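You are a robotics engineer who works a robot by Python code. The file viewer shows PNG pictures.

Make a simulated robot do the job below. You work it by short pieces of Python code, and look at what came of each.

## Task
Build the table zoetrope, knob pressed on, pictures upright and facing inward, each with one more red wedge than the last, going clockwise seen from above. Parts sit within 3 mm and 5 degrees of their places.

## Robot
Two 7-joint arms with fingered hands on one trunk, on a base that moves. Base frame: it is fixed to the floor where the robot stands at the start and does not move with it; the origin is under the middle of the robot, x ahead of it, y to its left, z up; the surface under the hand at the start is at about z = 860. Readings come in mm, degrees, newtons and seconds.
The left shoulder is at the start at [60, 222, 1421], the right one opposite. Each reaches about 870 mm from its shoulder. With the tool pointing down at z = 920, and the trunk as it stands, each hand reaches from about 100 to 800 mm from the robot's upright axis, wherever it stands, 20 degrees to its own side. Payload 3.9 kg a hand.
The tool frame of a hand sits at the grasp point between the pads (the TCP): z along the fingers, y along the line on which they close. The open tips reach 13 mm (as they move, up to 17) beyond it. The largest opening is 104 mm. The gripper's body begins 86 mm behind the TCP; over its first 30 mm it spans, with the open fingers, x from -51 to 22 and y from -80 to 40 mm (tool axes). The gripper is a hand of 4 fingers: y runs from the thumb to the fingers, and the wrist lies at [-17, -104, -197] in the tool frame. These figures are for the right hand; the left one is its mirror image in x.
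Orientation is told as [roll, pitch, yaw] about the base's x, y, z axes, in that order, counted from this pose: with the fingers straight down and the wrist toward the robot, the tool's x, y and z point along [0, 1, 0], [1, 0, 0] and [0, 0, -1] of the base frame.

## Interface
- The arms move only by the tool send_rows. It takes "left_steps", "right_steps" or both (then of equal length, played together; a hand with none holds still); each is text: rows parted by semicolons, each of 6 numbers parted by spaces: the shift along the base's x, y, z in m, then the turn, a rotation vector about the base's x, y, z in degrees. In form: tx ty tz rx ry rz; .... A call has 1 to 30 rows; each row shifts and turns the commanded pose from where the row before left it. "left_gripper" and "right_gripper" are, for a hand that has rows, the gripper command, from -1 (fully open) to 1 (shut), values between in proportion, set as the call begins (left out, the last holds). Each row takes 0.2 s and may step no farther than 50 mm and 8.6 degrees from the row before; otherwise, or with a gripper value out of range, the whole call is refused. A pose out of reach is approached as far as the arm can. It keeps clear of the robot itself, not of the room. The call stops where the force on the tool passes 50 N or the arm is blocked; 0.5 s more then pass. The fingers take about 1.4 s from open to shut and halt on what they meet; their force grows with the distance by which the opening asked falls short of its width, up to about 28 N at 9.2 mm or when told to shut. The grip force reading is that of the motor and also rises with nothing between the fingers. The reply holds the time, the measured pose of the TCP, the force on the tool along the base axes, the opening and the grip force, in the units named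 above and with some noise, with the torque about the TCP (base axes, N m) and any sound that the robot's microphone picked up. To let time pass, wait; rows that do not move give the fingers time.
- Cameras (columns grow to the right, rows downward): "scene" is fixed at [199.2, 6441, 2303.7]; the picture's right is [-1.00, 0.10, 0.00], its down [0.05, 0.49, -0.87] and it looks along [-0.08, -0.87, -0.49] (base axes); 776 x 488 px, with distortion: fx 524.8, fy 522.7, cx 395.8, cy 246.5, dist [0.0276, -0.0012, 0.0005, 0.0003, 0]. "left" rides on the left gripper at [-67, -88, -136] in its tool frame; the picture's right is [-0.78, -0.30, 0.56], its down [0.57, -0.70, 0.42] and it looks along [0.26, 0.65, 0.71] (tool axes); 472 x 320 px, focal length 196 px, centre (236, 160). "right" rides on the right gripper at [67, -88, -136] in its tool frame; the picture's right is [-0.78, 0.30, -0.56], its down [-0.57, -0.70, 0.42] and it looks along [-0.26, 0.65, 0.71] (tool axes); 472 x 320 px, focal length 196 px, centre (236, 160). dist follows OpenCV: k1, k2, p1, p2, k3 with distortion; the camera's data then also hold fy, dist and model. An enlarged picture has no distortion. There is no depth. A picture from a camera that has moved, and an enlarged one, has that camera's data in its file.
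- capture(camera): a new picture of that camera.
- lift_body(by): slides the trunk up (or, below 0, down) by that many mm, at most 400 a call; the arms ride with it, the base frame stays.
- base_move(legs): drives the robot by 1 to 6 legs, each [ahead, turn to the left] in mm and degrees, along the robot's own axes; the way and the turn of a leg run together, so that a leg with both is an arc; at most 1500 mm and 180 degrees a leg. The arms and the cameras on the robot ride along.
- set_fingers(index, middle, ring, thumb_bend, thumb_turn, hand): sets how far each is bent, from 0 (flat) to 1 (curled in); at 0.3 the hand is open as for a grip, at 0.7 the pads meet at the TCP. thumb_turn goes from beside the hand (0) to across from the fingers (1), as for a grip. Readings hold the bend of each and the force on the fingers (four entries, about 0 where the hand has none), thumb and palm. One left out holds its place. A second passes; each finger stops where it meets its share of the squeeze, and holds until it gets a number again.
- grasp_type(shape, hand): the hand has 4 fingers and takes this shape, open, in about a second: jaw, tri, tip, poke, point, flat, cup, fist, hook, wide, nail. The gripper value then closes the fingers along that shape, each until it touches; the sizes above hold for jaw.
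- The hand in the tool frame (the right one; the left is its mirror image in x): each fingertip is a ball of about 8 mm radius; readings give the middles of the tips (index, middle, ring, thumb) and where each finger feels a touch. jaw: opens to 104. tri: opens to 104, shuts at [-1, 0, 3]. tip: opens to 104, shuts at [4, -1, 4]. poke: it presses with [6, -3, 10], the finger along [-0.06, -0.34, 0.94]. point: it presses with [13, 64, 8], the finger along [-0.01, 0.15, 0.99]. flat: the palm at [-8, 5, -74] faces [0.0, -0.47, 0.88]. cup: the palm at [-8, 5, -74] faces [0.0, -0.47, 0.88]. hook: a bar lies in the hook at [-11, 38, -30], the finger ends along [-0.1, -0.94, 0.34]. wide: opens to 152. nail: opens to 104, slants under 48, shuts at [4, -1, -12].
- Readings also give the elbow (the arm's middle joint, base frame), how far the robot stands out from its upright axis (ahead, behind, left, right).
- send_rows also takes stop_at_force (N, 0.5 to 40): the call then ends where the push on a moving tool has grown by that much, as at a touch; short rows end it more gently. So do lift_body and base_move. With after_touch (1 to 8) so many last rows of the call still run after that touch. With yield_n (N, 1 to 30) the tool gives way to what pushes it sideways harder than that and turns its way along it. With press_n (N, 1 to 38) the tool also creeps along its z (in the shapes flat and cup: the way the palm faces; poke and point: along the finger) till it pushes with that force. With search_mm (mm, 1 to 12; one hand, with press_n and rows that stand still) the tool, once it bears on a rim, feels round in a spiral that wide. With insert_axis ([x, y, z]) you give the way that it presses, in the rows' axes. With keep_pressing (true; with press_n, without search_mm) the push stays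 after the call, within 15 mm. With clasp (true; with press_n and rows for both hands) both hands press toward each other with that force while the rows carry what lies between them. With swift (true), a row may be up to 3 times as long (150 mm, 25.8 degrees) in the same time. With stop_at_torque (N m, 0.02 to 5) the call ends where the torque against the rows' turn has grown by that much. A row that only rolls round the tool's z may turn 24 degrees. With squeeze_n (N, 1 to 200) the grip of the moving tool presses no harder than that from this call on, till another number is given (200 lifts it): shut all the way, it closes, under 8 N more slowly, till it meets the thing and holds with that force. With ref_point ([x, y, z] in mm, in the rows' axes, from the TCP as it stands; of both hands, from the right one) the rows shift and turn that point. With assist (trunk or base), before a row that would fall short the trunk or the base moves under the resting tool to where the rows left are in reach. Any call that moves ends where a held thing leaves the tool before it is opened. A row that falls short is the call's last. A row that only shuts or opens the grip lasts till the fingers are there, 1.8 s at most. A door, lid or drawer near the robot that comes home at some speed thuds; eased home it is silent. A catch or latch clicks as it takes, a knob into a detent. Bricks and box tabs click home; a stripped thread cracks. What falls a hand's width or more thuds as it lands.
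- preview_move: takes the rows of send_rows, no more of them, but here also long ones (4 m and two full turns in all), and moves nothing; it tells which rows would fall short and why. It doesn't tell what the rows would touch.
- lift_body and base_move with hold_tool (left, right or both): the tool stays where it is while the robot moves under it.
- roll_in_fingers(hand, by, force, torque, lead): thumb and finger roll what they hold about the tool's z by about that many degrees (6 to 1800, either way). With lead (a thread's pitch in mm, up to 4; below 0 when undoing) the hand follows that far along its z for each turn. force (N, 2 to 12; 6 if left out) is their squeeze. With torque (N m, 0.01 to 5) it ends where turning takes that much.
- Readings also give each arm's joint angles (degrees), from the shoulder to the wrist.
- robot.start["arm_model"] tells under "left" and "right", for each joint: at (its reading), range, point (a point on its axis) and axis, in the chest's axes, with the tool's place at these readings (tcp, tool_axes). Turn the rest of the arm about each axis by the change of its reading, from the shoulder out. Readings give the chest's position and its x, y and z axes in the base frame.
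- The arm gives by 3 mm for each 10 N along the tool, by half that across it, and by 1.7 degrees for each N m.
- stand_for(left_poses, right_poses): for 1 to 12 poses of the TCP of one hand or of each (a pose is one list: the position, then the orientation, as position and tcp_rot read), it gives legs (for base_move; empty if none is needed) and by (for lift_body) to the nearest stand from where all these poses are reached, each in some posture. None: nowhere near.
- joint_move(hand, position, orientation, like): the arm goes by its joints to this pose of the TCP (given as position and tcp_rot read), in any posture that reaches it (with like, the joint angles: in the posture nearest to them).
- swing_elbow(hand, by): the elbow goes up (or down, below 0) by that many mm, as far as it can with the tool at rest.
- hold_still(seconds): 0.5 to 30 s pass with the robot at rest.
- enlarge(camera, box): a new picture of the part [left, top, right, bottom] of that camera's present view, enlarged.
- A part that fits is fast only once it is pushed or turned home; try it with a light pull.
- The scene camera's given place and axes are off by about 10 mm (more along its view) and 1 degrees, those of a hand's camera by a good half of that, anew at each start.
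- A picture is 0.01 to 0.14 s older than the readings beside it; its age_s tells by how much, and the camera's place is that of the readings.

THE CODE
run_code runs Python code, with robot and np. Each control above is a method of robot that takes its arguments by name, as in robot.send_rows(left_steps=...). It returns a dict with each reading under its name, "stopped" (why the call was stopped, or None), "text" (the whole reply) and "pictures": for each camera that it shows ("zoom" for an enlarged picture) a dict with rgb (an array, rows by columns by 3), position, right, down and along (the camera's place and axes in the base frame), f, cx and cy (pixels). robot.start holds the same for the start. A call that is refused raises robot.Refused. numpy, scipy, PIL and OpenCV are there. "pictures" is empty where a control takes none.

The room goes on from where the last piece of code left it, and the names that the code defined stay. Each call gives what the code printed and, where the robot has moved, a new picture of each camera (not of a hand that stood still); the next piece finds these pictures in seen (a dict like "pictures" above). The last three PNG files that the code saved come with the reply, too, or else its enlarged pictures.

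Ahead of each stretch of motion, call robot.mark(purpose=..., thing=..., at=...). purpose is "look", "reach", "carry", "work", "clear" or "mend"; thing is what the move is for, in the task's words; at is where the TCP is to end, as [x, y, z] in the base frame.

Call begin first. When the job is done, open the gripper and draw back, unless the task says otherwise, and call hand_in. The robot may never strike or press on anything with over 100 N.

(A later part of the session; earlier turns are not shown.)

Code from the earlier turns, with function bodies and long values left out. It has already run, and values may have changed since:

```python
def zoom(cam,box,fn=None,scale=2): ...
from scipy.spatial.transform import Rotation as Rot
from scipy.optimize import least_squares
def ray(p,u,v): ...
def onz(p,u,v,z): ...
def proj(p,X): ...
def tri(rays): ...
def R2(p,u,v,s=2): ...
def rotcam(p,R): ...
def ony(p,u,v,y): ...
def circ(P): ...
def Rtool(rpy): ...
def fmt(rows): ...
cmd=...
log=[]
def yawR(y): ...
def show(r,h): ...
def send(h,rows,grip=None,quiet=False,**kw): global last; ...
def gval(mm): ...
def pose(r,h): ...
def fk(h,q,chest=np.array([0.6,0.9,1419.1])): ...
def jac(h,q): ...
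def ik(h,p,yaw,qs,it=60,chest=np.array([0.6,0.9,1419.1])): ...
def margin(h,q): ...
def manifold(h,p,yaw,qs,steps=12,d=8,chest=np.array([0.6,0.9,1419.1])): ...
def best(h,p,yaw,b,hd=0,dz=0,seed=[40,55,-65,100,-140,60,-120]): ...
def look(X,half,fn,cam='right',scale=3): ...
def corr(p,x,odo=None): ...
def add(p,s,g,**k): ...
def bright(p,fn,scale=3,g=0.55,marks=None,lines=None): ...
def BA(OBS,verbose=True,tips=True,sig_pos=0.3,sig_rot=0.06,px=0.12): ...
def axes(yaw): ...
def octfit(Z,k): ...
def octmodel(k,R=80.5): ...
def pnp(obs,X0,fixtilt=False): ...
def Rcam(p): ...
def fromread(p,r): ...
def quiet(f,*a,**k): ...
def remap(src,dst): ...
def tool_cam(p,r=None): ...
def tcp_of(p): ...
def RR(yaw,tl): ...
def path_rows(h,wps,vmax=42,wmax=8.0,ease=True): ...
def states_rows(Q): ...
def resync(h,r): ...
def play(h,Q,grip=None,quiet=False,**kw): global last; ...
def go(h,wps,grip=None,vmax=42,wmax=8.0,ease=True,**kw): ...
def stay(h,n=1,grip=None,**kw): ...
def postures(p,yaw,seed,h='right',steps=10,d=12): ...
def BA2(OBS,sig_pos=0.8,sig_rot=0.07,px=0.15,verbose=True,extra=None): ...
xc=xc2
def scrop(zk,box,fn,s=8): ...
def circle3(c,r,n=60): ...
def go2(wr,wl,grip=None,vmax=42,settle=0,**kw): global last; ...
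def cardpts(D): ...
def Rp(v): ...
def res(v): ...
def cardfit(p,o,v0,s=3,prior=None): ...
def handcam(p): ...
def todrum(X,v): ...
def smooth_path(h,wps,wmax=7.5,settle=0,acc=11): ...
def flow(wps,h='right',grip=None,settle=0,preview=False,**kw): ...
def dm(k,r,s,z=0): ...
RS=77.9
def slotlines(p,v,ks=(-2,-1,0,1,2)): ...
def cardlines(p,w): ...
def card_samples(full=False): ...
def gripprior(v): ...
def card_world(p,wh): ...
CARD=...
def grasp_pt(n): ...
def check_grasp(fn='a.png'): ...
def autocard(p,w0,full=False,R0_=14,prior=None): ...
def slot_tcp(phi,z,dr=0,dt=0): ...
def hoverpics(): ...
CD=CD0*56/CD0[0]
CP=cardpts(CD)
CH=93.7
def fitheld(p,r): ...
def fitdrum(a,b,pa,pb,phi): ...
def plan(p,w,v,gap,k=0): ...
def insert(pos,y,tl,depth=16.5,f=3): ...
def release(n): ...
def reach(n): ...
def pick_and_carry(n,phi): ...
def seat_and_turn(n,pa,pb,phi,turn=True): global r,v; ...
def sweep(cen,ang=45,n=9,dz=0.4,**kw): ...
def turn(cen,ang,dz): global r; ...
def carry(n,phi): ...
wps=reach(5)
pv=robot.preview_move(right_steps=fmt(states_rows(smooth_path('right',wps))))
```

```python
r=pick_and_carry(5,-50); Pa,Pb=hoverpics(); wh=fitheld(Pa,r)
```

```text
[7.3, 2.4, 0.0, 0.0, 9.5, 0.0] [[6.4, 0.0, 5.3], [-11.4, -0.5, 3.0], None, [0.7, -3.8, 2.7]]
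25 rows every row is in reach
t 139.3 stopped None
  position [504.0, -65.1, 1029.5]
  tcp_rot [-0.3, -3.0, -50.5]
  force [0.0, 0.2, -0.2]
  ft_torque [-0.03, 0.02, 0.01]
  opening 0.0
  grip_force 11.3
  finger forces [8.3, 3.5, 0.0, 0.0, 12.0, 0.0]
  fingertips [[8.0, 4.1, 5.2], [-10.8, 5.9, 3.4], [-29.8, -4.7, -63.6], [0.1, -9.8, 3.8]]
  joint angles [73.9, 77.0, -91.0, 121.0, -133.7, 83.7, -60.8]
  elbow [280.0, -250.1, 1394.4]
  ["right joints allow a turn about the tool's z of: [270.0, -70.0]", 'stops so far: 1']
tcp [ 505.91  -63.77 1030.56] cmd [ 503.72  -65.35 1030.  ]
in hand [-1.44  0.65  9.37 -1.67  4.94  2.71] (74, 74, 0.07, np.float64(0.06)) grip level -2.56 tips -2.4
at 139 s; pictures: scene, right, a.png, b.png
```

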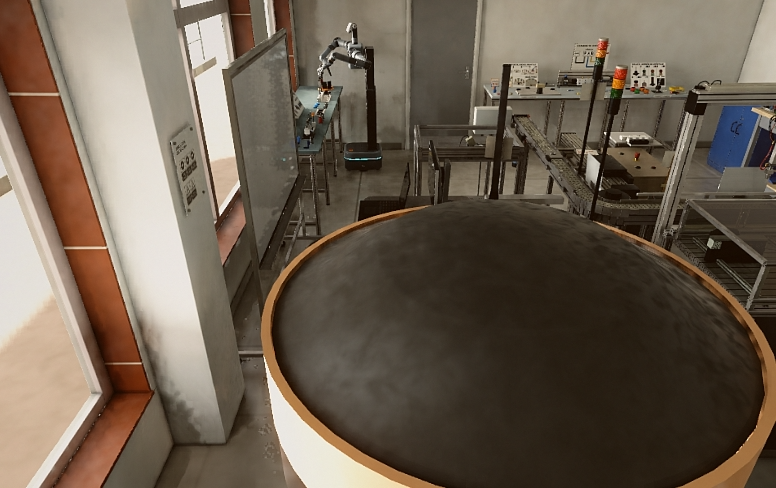

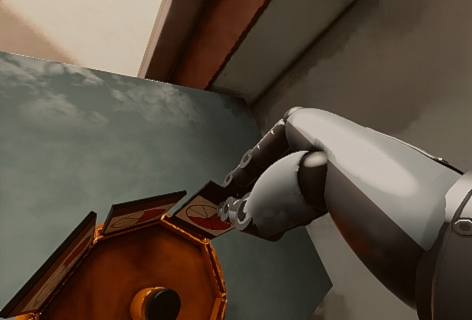

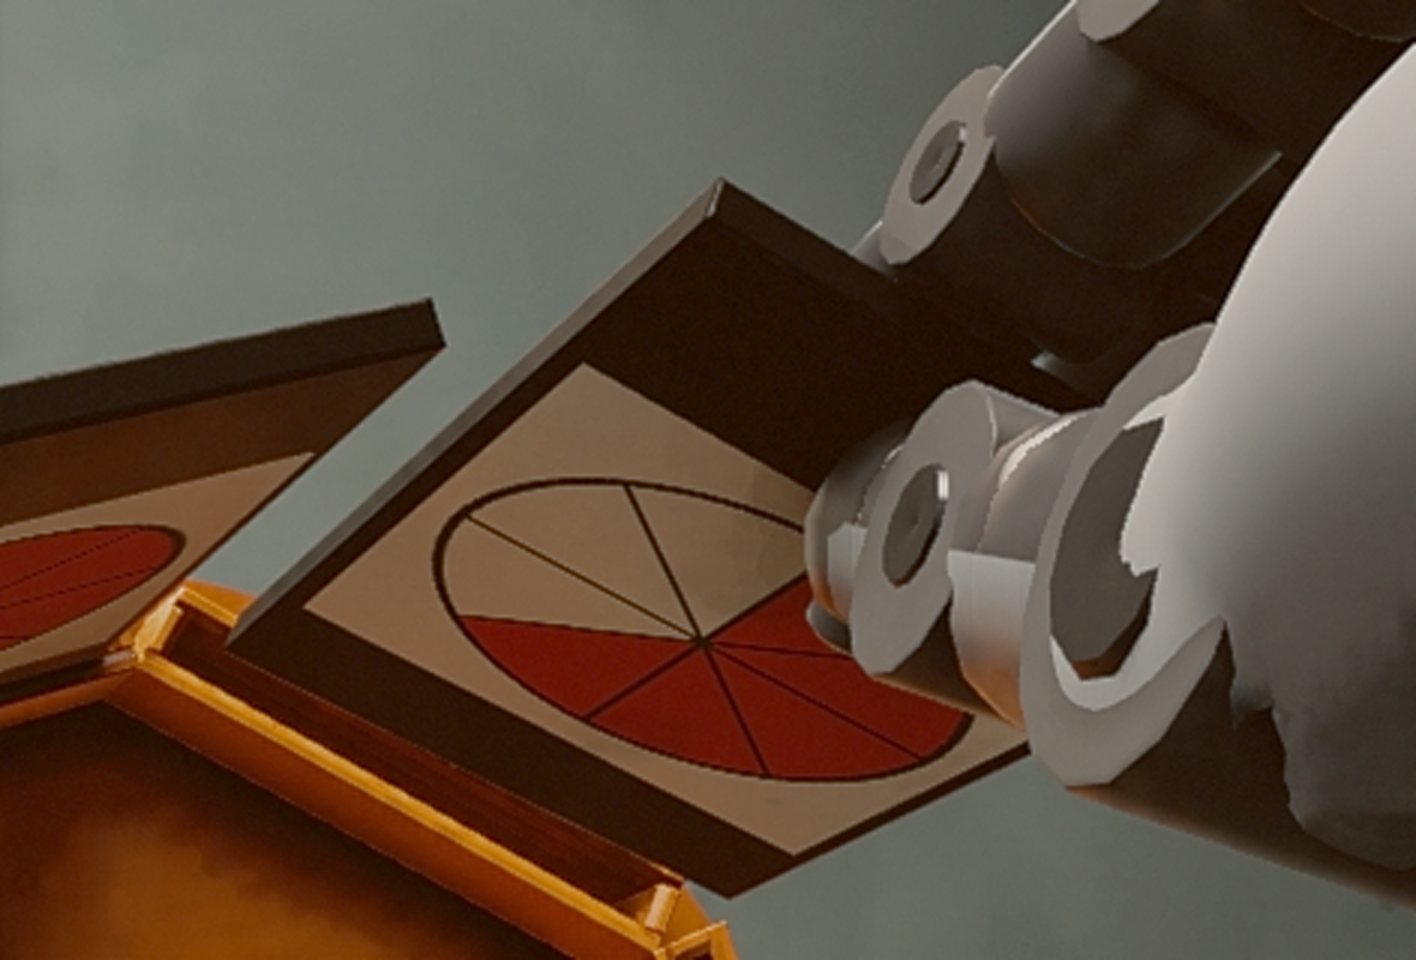

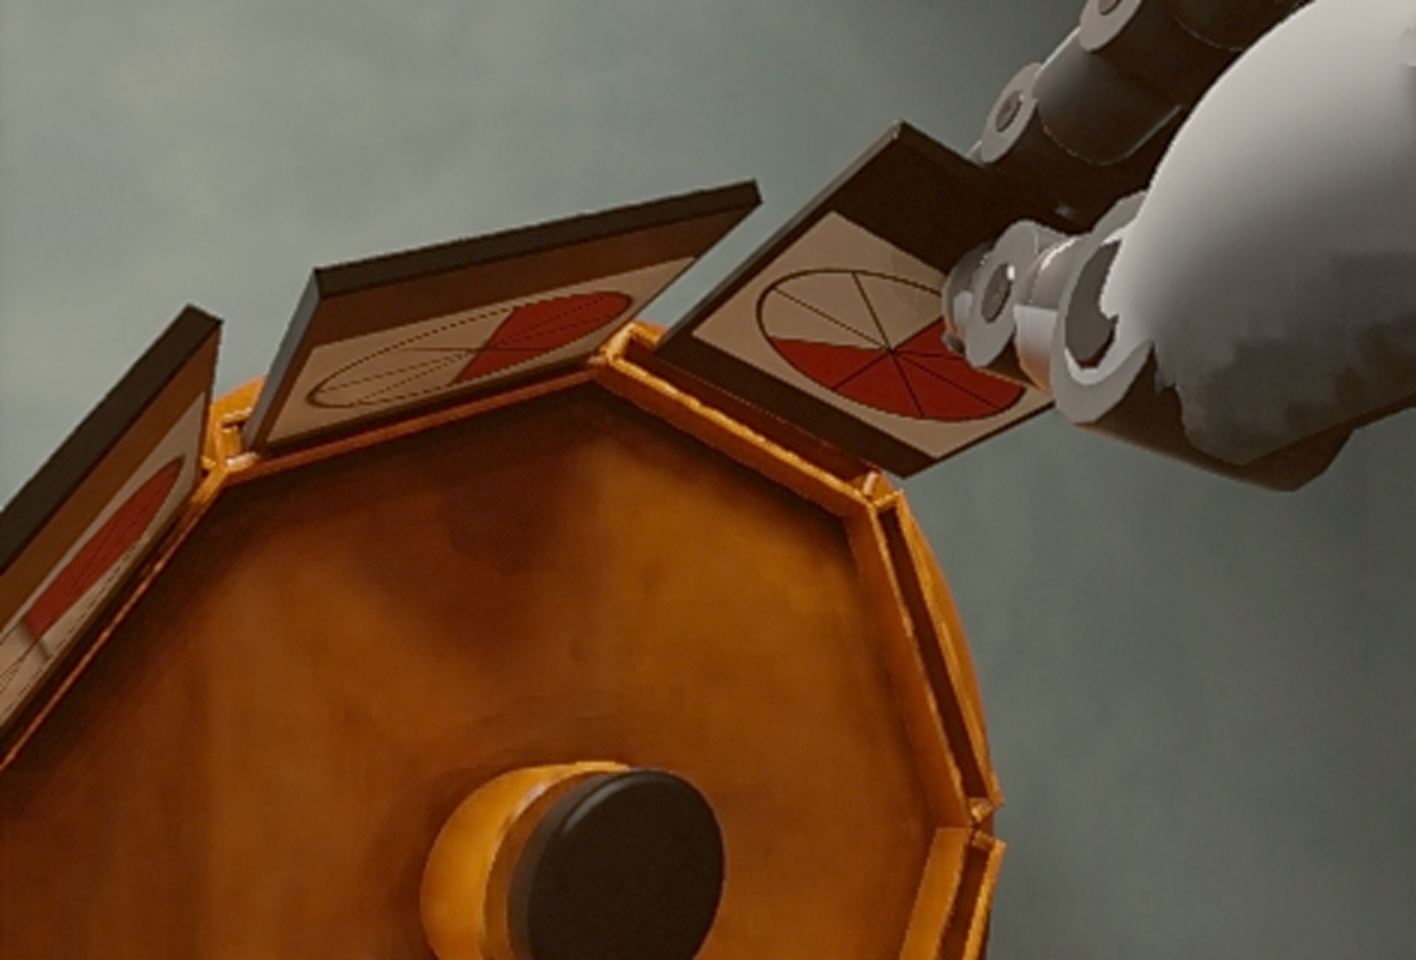

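```python
v=fitdrum(Pa,Pb,{(0,'oL'):(184,581),(0,'oR'):(685,878),(-1,'oL'):(723,923),(0,'iL'):(138,659),(0,'iR'):(661,953)},{(1,'iL'):(221,477),(-1,'oR'):(1001,803),(-2,'oL'):(1004,845),(-1,'iR'):(973,826)},-50)
w=card_world(Pa,wh); pos,y,tl=plan(Pa,w,v,4); print(pos,y,tl)
```

```text
drum [452.48  -1.73 931.11  -0.03  -0.61 -49.86] max res px 0.55
bottom-slot (radial,tang,z) [-1.13 -1.59 14.56] lean [-1.91  1.98  1.98] move [ -2.15   0.47 -10.4 ]
[ 501.57  -64.87 1019.6 ] -52.61630110000897 [-2.7  -4.57]
at 139 s; pictures: none, as the robot has not moved
```

```python
r=flow([(pos,y,tl,6)],settle=1,quiet=True); Pc,Pd=hoverpics(); wh=fitheld(Pc,r)
```

```text
tcp [ 501.27  -65.59 1019.47] cmd [ 501.57  -64.87 1019.6 ]
in hand [-1.34  0.64  9.21 -1.72  5.03  2.66] (73, 73, 0.08, np.float64(0.06)) grip level -2.47 tips -2.4
at 140 s; pictures: scene, right, a.png, b.png
```

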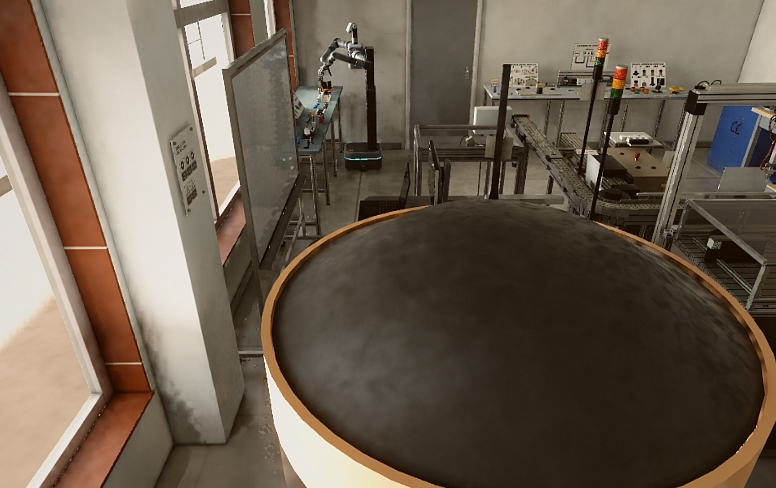

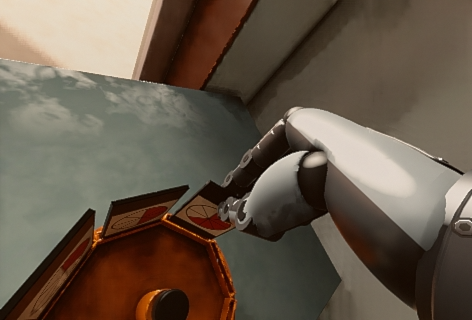

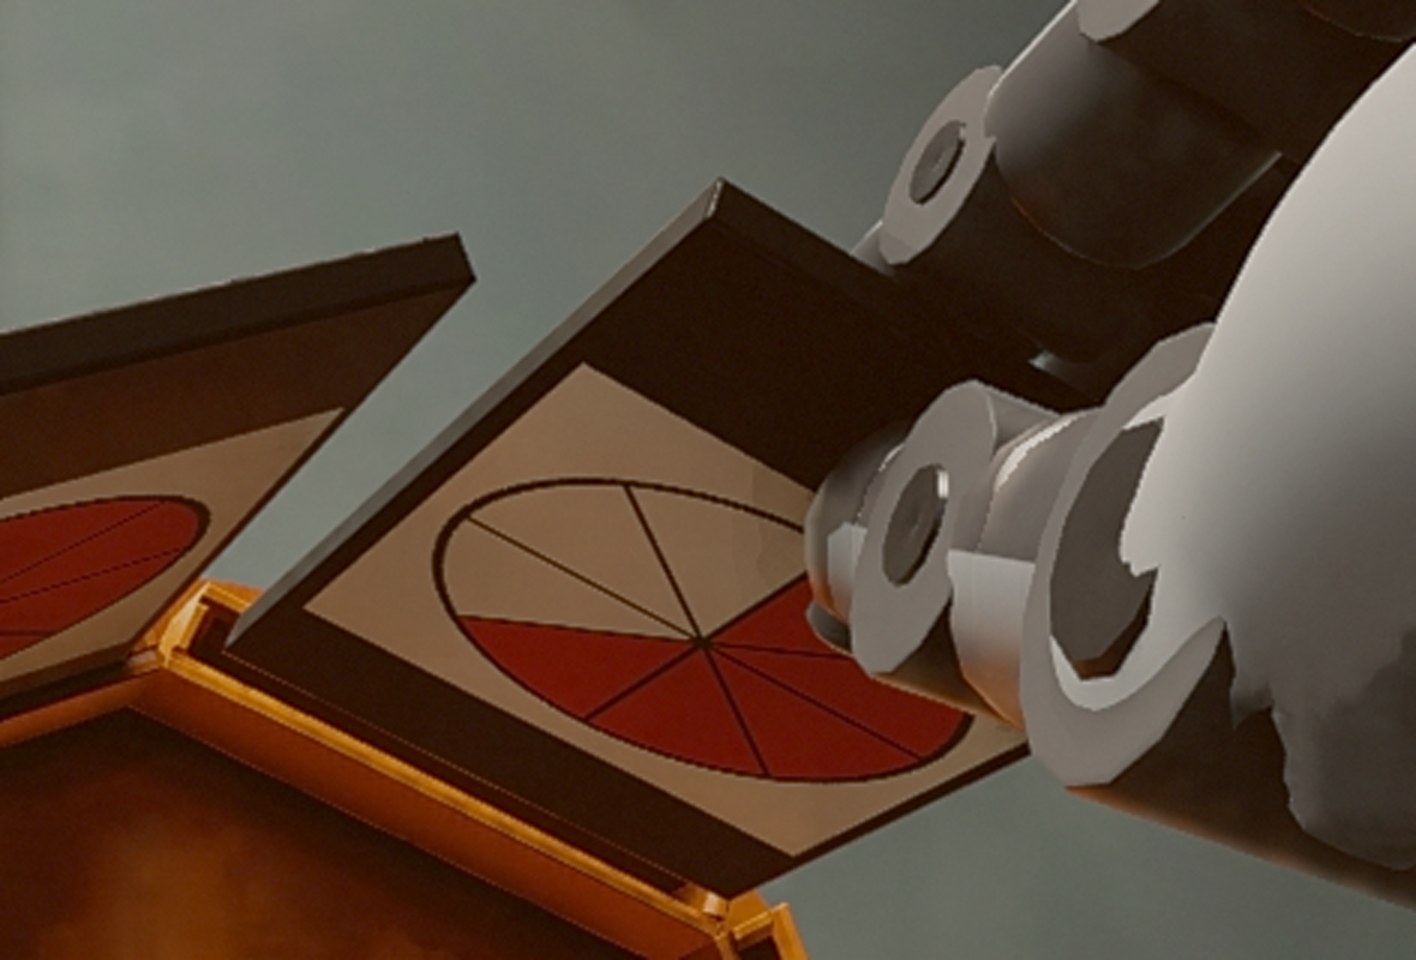

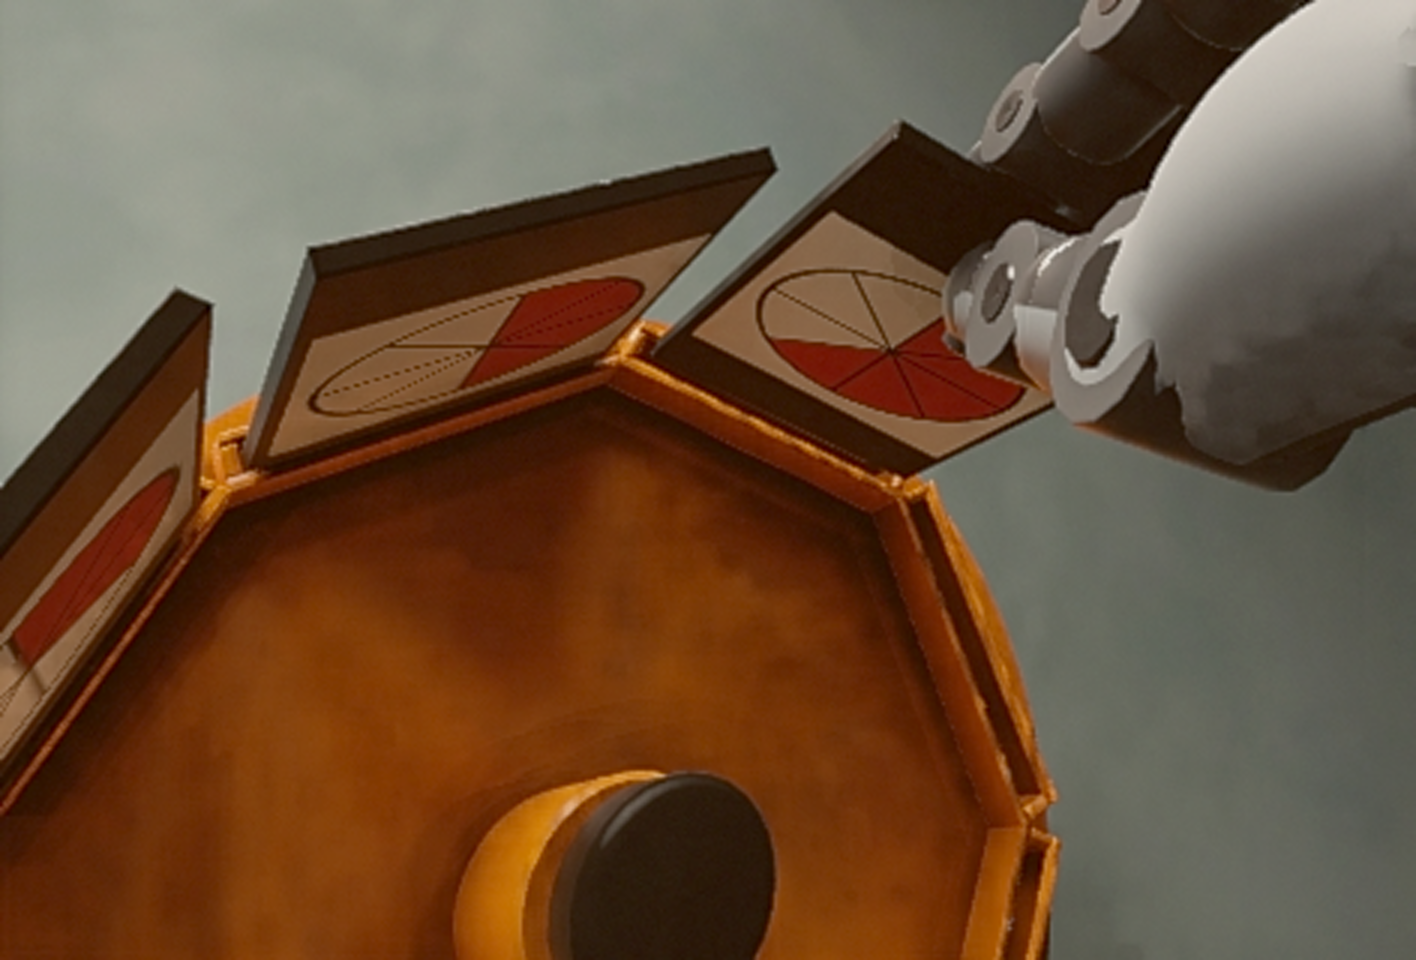

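```python
v=fitdrum(Pc,Pd,{(0,'oL'):(202,578),(-1,'oL'):(785,903),(0,'iL'):(163,657),(0,'iR'):(722,937)},{(1,'iL'):(223,496),(-1,'oR'):(1055,799),(-2,'oL'):(1059,841),(-1,'iR'):(1027,824)},-50)
w=card_world(Pc,wh); pos,y,tl=plan(Pc,w,v,1); cen=cmd['right'][0][:2]+v[:2]-tcp_of(Pc)[0][:2]
print(pos,y,tl,cen)
```

```text
drum [451.28  -2.82 930.63  -0.28  -0.51 -49.94] max res px 0.41
bottom-slot (radial,tang,z) [ 0.01 -1.53  3.47] lean [0.1  0.12 0.04] move [ 1.16  1.23 -2.47]
[ 502.73  -63.65 1017.13] -52.7368149003796 [-2.86 -4.56] [451.58  -2.1 ]
at 140 s; pictures: none, as the robot has not moved
```

```python
r=insert(pos,y,tl)
p=zoom('right',[150,165,268,245],None); w=card_world(p,fitheld(p,r)); print(w, r['right_position'], cmd['right'][0]); bright(p,'a.png',g=0.7,scale=2)
```

```text
went below the lip by 15.5 force [0.2, -0.3, 0.2] | stopped in row 7 (right hand): the force on the tool changed
in hand [-1.5   0.79  9.49 -2.23  4.31  2.78] (73, 73, 0.1, np.float64(-0.02)) grip level -2.48 tips -2.4
[ 501.59  -60.94 1010.41   -0.73    0.    -50.26] [502.6, -63.2, 1000.5] [ 502.73  -63.65 1000.6 ]
at 143 s; pictures: scene, right, a.png
```

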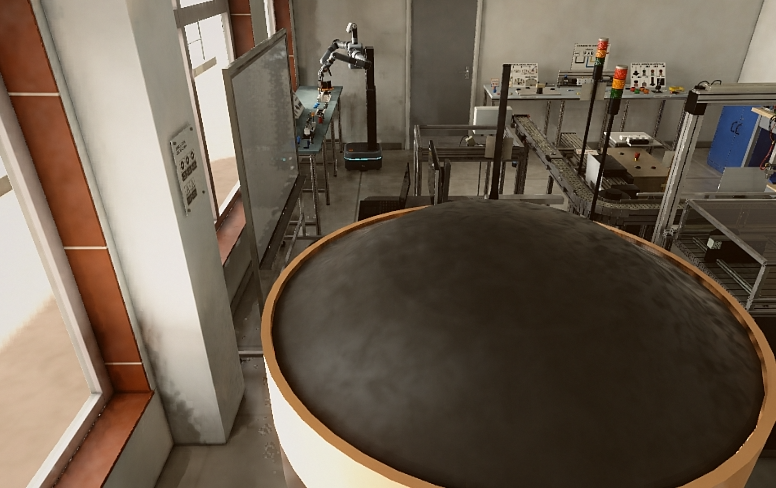

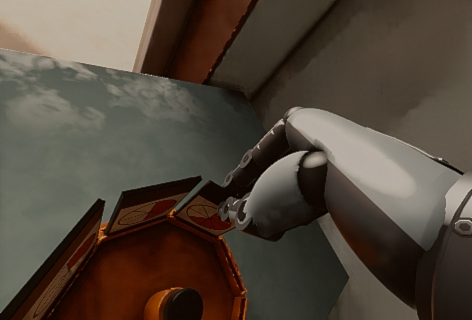

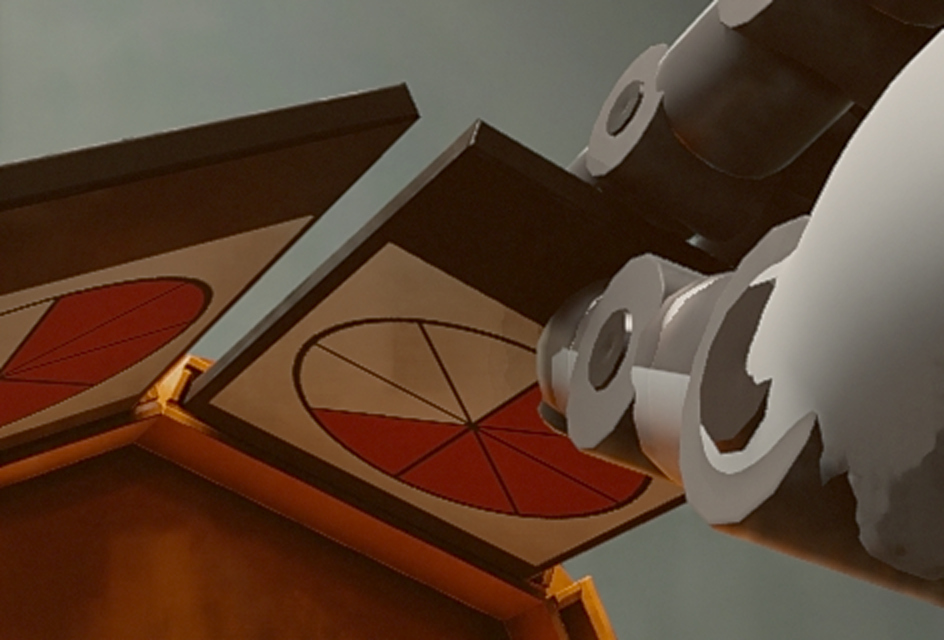

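```python
w=turn(cen,45,0.4)
```

```text
turned [1.5, 0.4, 0.8] None [532.6, -10.5, 1001.4] [ 531.27   -9.46 1001.  ]
in hand [-1.18  0.52  8.84 -2.4   5.73  2.76] (75, 73, 0.11, np.float64(0.21)) grip level -2.42 tips -2.4
now [ 531.24   -9.6  1011.     -0.77    1.02   -5.04]
at 145 s; pictures: scene, right, b.png
```

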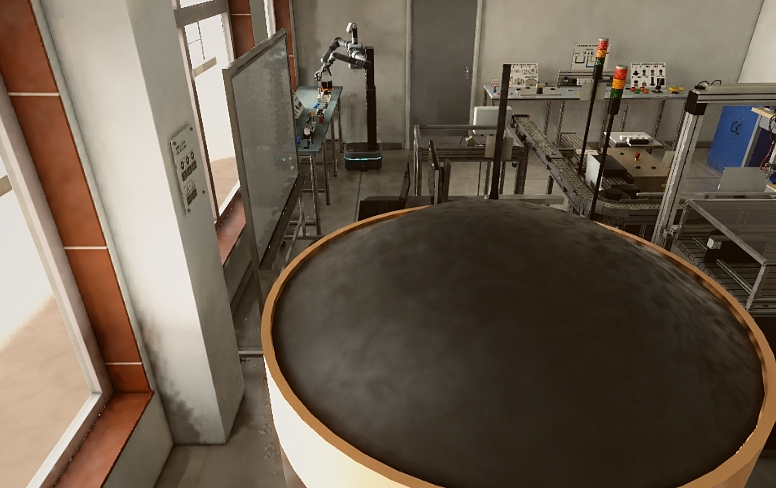

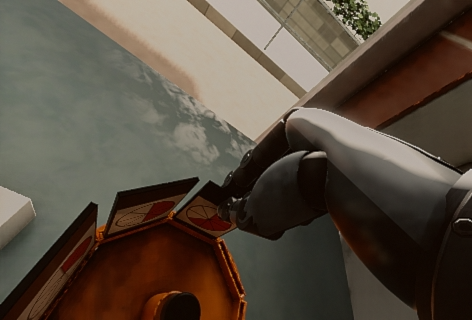

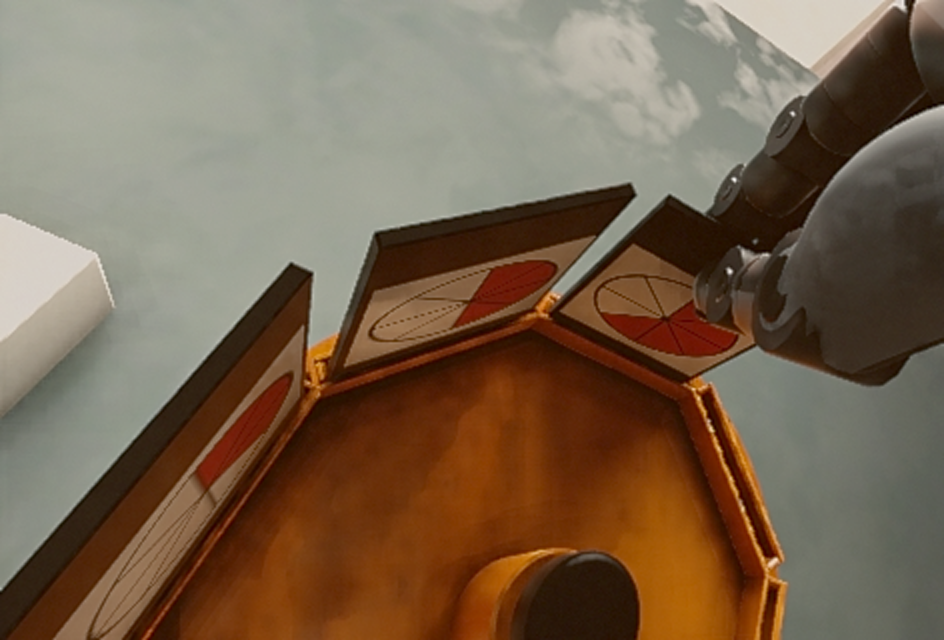

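```python
p=zoom('right',[0,120,296,320],None);q=corr(p,xc)
# manual picks (2x picture above): corners of the cards
print(CP,CD)
def seated0(phi,c=(451.5,-2,929.5)):
    ex,ey=axes(phi);return np.r_[np.array(c)+RS*ex+[0,0,CH-12.3],0,0,phi]
L=[]
for phi in (40,85):
    L+=cardlines(q,seated0(phi))
bright(p,'a.png',g=0.7,lines=L)
```

```text
{'tbl': [np.float64(1.921862685192855), np.float64(28.0), 0], 'tfl': [np.float64(-1.921862685192855), np.float64(28.0), 0], 'tbr': [np.float64(1.921862685192855), np.float64(-28.0), 0], 'tfr': [np.float64(-1.921862685192855), np.float64(-28.0), 0], 'pTL': [np.float64(-1.921862685192855), np.float64(26.208702297483843), np.float64(-21.97312226415961)], 'pTR': [np.float64(-1.921862685192855), np.float64(-26.208702297483843), np.float64(-21.97312226415961)], 'pBR': [np.float64(-1.921862685192855), np.float64(-26.208702297483843), np.float64(-78.54201163202104)], 'pBL': [np.float64(-1.921862685192855), np.float64(26.208702297483843), np.float64(-78.54201163202104)], 'c': [np.float64(-1.921862685192855), 0, np.float64(-50.335550446375386)], 'ct': [np.float64(-1.921862685192855), 0, np.float64(-27.380825813227105)], 'cb': [np.float64(-1.921862685192855), 0, np.float64(-73.29027507952367)], 'cl': [np.float64(-1.921862685192855), np.float64(22.95472463314828), np.float64(-50.335550446375386)], 'cr': [np.float64(-1.921862685192855), np.float64(-22.95472463314828), np.float64(-50.335550446375386)]} [56.    3.84 52.42 21.97 78.54 50.34 22.95]
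at 145 s; pictures: a.png
```

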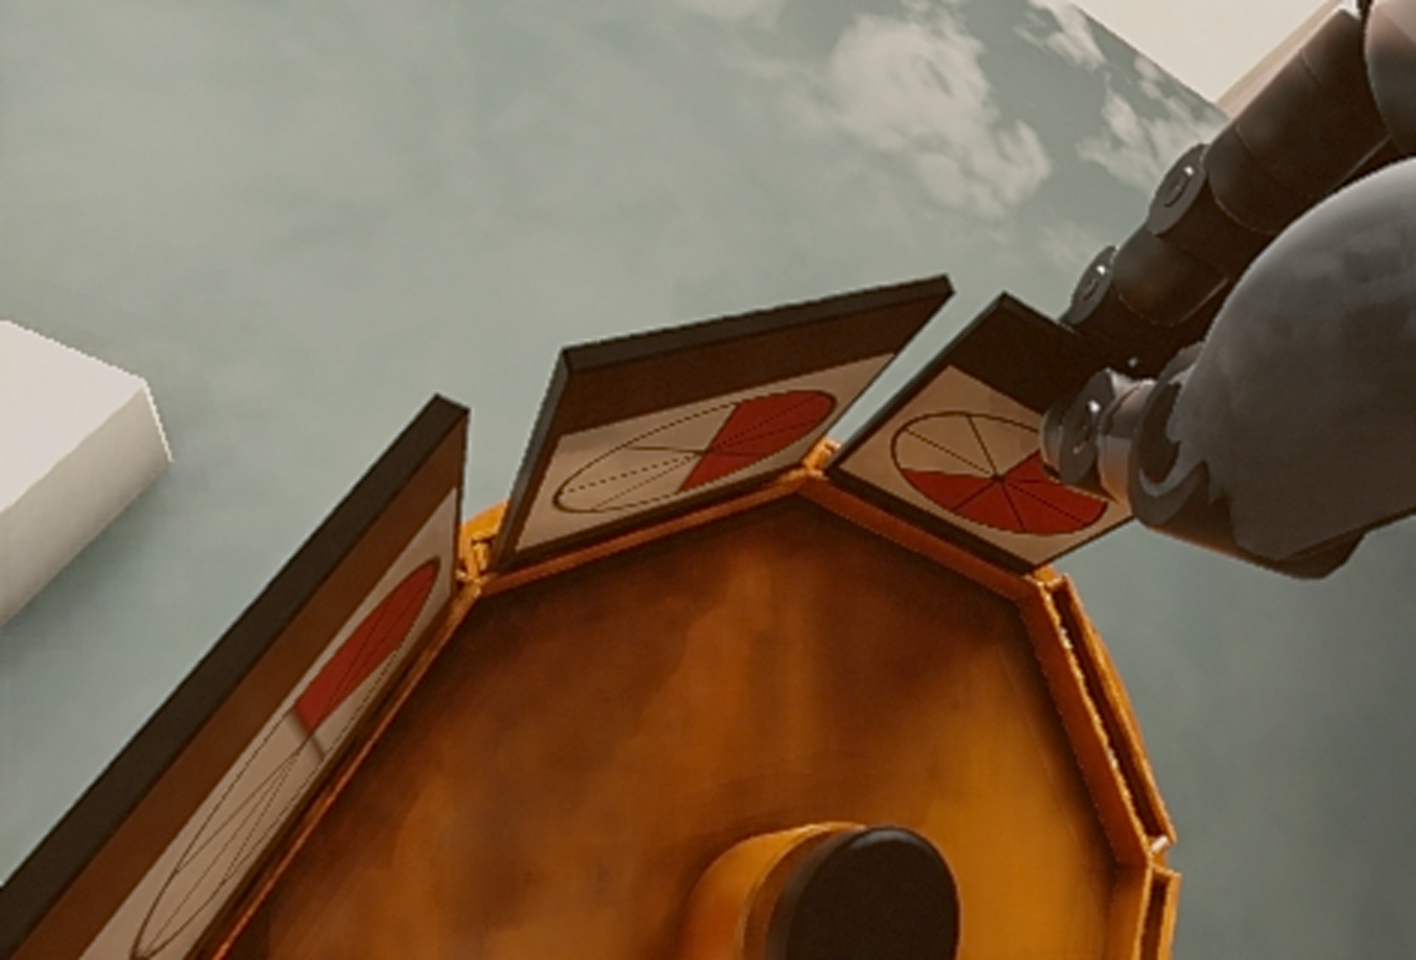

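```python
print(seated0(40),L[1]*3, q['position'],p['position'],p['f'],p['cx'],p['cy'])
```

```text
[ 401.43   57.67 1010.9     0.      0.     40.  ] [[  479.45  1325.66]
 [-1233.87  2691.18]
 [ -256.05  1567.95]
 [ -256.41  1615.67]
 [  414.31  1165.95]
 [  490.02  1384.35]] [ 444.06   63.61 1135.32] [ 443.4   66.2 1132.1] 312.5 376.3 64.9
at 145 s; pictures: none, as the robot has not moved
```

```python
def fitseated(obs,drumobs,phi0,prior=True):
    """obs: list of (pic, k, name,(u,v) in 3x); drumobs: list of (pic,k,name,(u,v))"""
    M=dict(oL=(82.3,30.5),oR=(82.3,-30.5),iL=(74,30.6),iR=(74,-30.6))
    ks=sorted({o[1] for o in obs})
    def cw(v,j,k):
        a=v[6+4*j:10+4*j]  # radial off of the bottom, tangential off, lean outward, yaw
        R=yawR(45*k+a[3]).as_matrix()@Rot.from_rotvec([0,np.radians(a[2]),0]).as_matrix()
        return R,dm(k,RS+a[0],a[1],-12.3)
    def res(v):
        e=[]
        for p,k,n,uv in drumobs:
            q=corr(p,xc);e+=list((proj(q,Rp(v)@dm(k,*M[n])+v[:3])[0]-np.array(uv)/3)*196/p['f']/0.25)
        for p,k,n,uv in obs:
            q=corr(p,xc);j=ks.index(k);R,B=cw(v,j,k)
            X=Rp(v)@(R@(np.array(CP[n],float)+[0,0,CH+v[6+4*len(ks)+j]])+B)+v[:3]
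            e+=list((proj(q,X)[0]-np.array(uv)/3)*196/p['f']/0.25)
        pr=np.concatenate([v[6+4*j:10+4*j]/[1,2,10,2] for j in range(len(ks))])
        return np.r_[e,v[3:5]/0.4,(v[2]-929.5)/1.5,pr,v[6+4*len(ks):]/5]
    s=least_squares(res,np.r_[451,-2,929.5,0,0,phi0,np.zeros(5*len(ks))]);v=s.x
    print('drum',v[:6],'max res',np.abs(s.fun[:2*(len(obs)+len(drumobs))]).max()*0.25)
    for j,k in enumerate(ks): print('slot',k,'bottom radial,tang, lean out, yaw',v[6+4*j:10+4*j],'dz',v[6+4*len(ks)+j].round(2))
    return v
obs=[(p,1,'tbl',(564,349)),(p,1,'tbr',(945,274)),(p,1,'tfr',(953,292)),(p,1,'pTL',(558,438)),(p,1,'pTR',(894,353)),(p,1,'pBL',(513,552)),(p,1,'c',(706,451)),
     (p,2,'tbr',(437,393)),(p,2,'tfr',(468,409)),(p,2,'pTR',(457,488)),(p,2,'c',(308,738))]
dob=[(p,1,'iL',(477,587)),(p,0,'iL',(808,473)),(p,0,'iR',(1042,587)),(p,-1,'oL',(1066,577)),(p,-1,'oR',(1176,839)),(p,-2,'oL',(1179,875)),(p,-1,'iR',(1151,862))]
_=fitseated(obs,dob,-5)
```

```text
drum [451.12  -3.39 929.31  -0.46  -0.05  -5.01] max res 0.62119027178375
slot 1 bottom radial,tang, lean out, yaw [ 0.8  -1.56  2.12 -0.21] dz -1.01
slot 2 bottom radial,tang, lean out, yaw [-0.83 -1.44  4.95 -2.14] dz -0.54
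at 145 s; pictures: none, as the robot has not moved
```

```python
p3=zoom('right',[0,195,184,320],None);bright(p3,'a.png',g=0.6)
p4=zoom('right',[90,165,208,245],None);bright(p4,'b.png',g=0.6)
p5=zoom('right',[78,215,122,245],None);bright(p5,'c.png',g=0.6,scale=2)
```

```text
at 145 s; pictures: a.png, b.png, c.png
```

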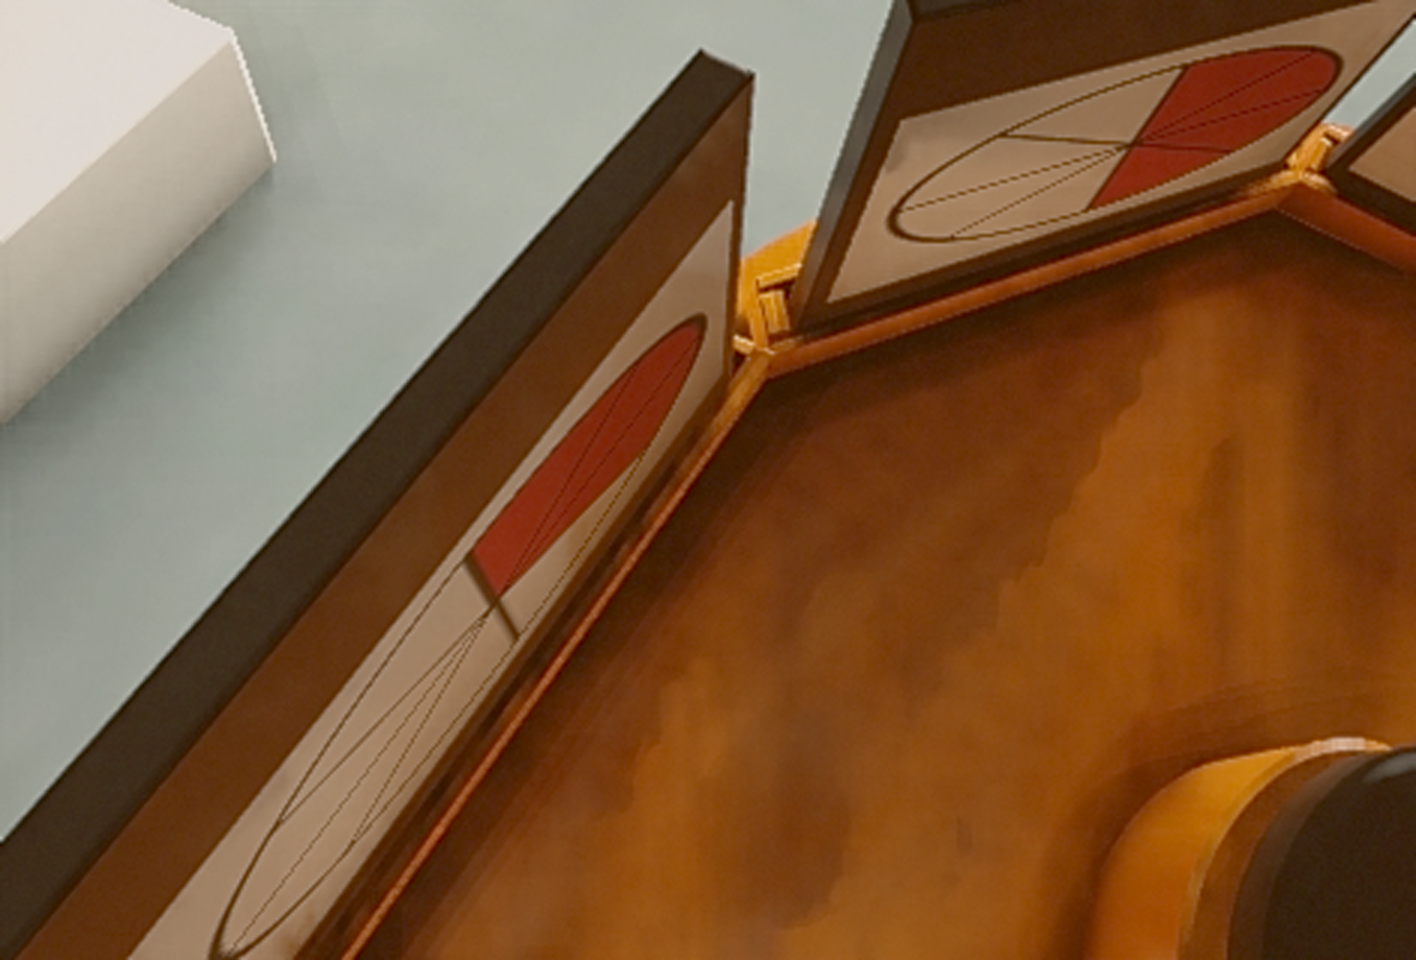

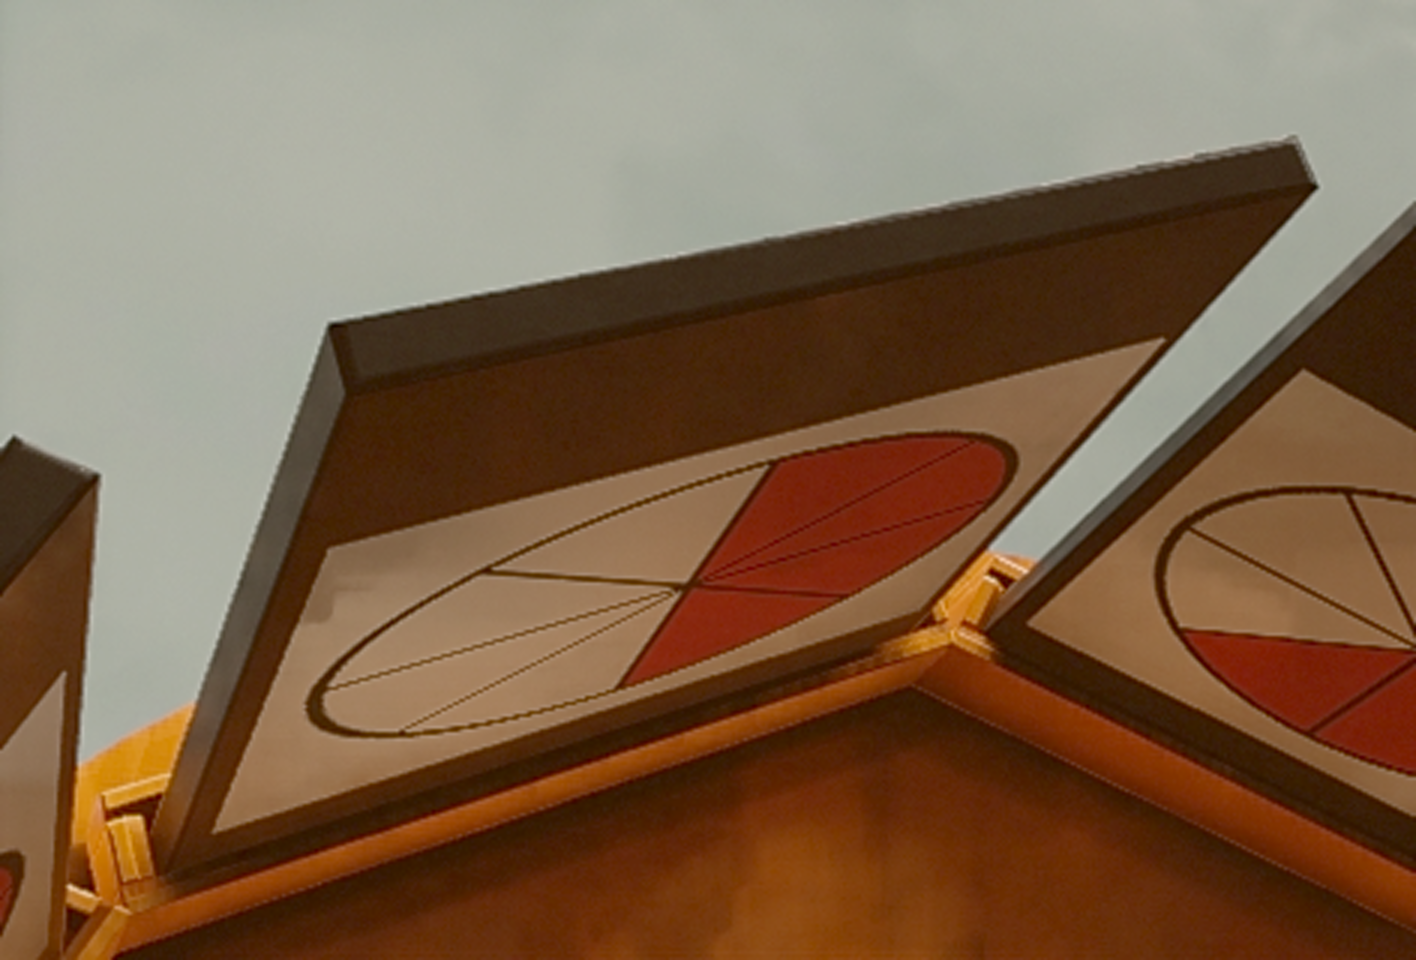

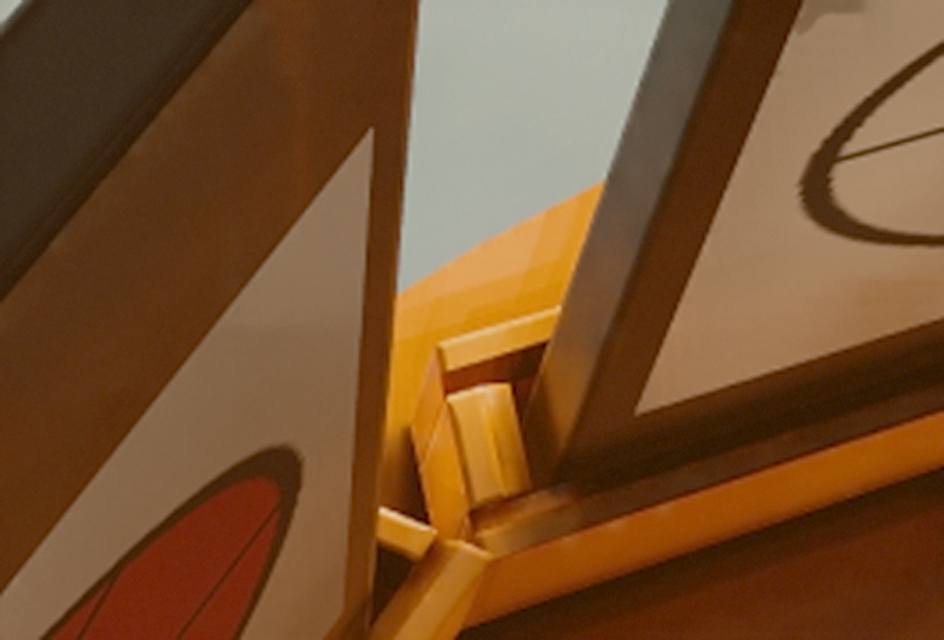

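```python
obs=[(p4,1,n,uv) for n,uv in dict(tbl=(329,324),tfl=(345,397),tbr=(1296,136),tfr=(1318,187),pTL=(329,549),pTR=(1163,338),pBL=(213,833),pBR=(916,612),c=(688,587),ct=(774,464),cb=(621,688),cl=(322,690),cr=(985,502)).items()]
obs+=[(p3,2,n,uv) for n,uv in dict(tbr=(701,49),tfr=(755,76),pTR=(733,200),c=(496,603),ct=(467,555),cb=(519,637),cr=(699,324),cl=(222,959)).items()]
dob=[(p4,1,'iL',(130,913)),(p4,0,'iL',(953,640)),(p,0,'iR',(1042,587)),(p,-1,'oL',(1066,577)),(p,-1,'oR',(1176,839)),(p,-2,'oL',(1179,875)),(p,-1,'iR',(1151,862))]
vv=fitseated(obs,dob,-5)
# free fits in the world, each card alone
for k,pp in((1,p4),(2,p3)):
    q=corr(pp,xc);o=[(n,uv) for _,kk,n,uv in obs if kk==k]
    s=least_squares(lambda w: np.ravel([(proj(q,Rp(w)@np.array(CP[n],float)+w[:3])[0]-np.array(uv)/3)*196/pp['f'] for n,uv in o]),[500,50,1010,0,0,45*k-5])
    w_=s.x;Rg=yawR(45*k-5).as_matrix();B=Rp(w_)@[0,0,-CH]+w_[:3]
    print(k,w_,np.abs(s.fun).max().round(2),'lean',Rot.from_matrix(Rg.T@Rp(w_)).as_rotvec(degrees=True),'top',Rg.T@(w_[:3]-vv[:3]),'bottom',Rg.T@(B-vv[:3]))
```

```text
drum [451.7   -3.54 928.25  -0.74  -0.2   -5.37] max res 0.5771945875214929
slot 1 bottom radial,tang, lean out, yaw [ 0.31 -0.93  2.06 -0.22] dz 0.32
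slot 2 bottom radial,tang, lean out, yaw [ 0.08 -0.52  3.43 -0.08] dz 1.92
1 [ 514.86   48.85 1009.43   -2.08    1.36   39.38] 0.51 lean [-0.73  2.38 -0.62] top [82.05 -0.46 81.18] bottom [ 78.16  -1.64 -12.43]
2 [ 459.71   80.8  1010.48   -4.14    0.05   84.55] 0.53 lean [-0.33  4.13 -0.45] top [84.71 -0.62 82.23] bottom [ 77.96  -1.13 -11.23]
at 145 s; pictures: none, as the robot has not moved
```

```python
for i,e in enumerate(log):
    if e.get('pictures') and 'right' in e['pictures'] and e['time' if 'time' in e else 't']>60:
        print(i,round(e['time' if 'time' in e else 't'],1),e['right_position'],e['right_tcp_rot'],e['right_opening'],e['right_force'])
print(log[-1].keys())
```

```text
dict_keys(['stopped', 'text', 't', 'left_position', 'left_tcp_rot', 'left_force', 'left_ft_torque', 'left_opening', 'left_grip_force', 'left_shape', 'left_bend', 'left_finger forces', 'left_fingertips', 'left_joint angles', 'left_elbow', 'right_position', 'right_tcp_rot', 'right_force', 'right_ft_torque', 'right_opening', 'right_grip_force', 'right_shape', 'right_bend', 'right_finger forces', 'right_fingertips', 'right_touch', 'right_joint angles', 'right_elbow', "right joints allow a turn about the tool's z of", 'trunk travel left (down, up)', 'robot x, y, heading', 'stands out', 'chest position', 'chest axes', 'stops so far', 'pictures'])
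at 145 s; pictures: none, as the robot has not moved
```

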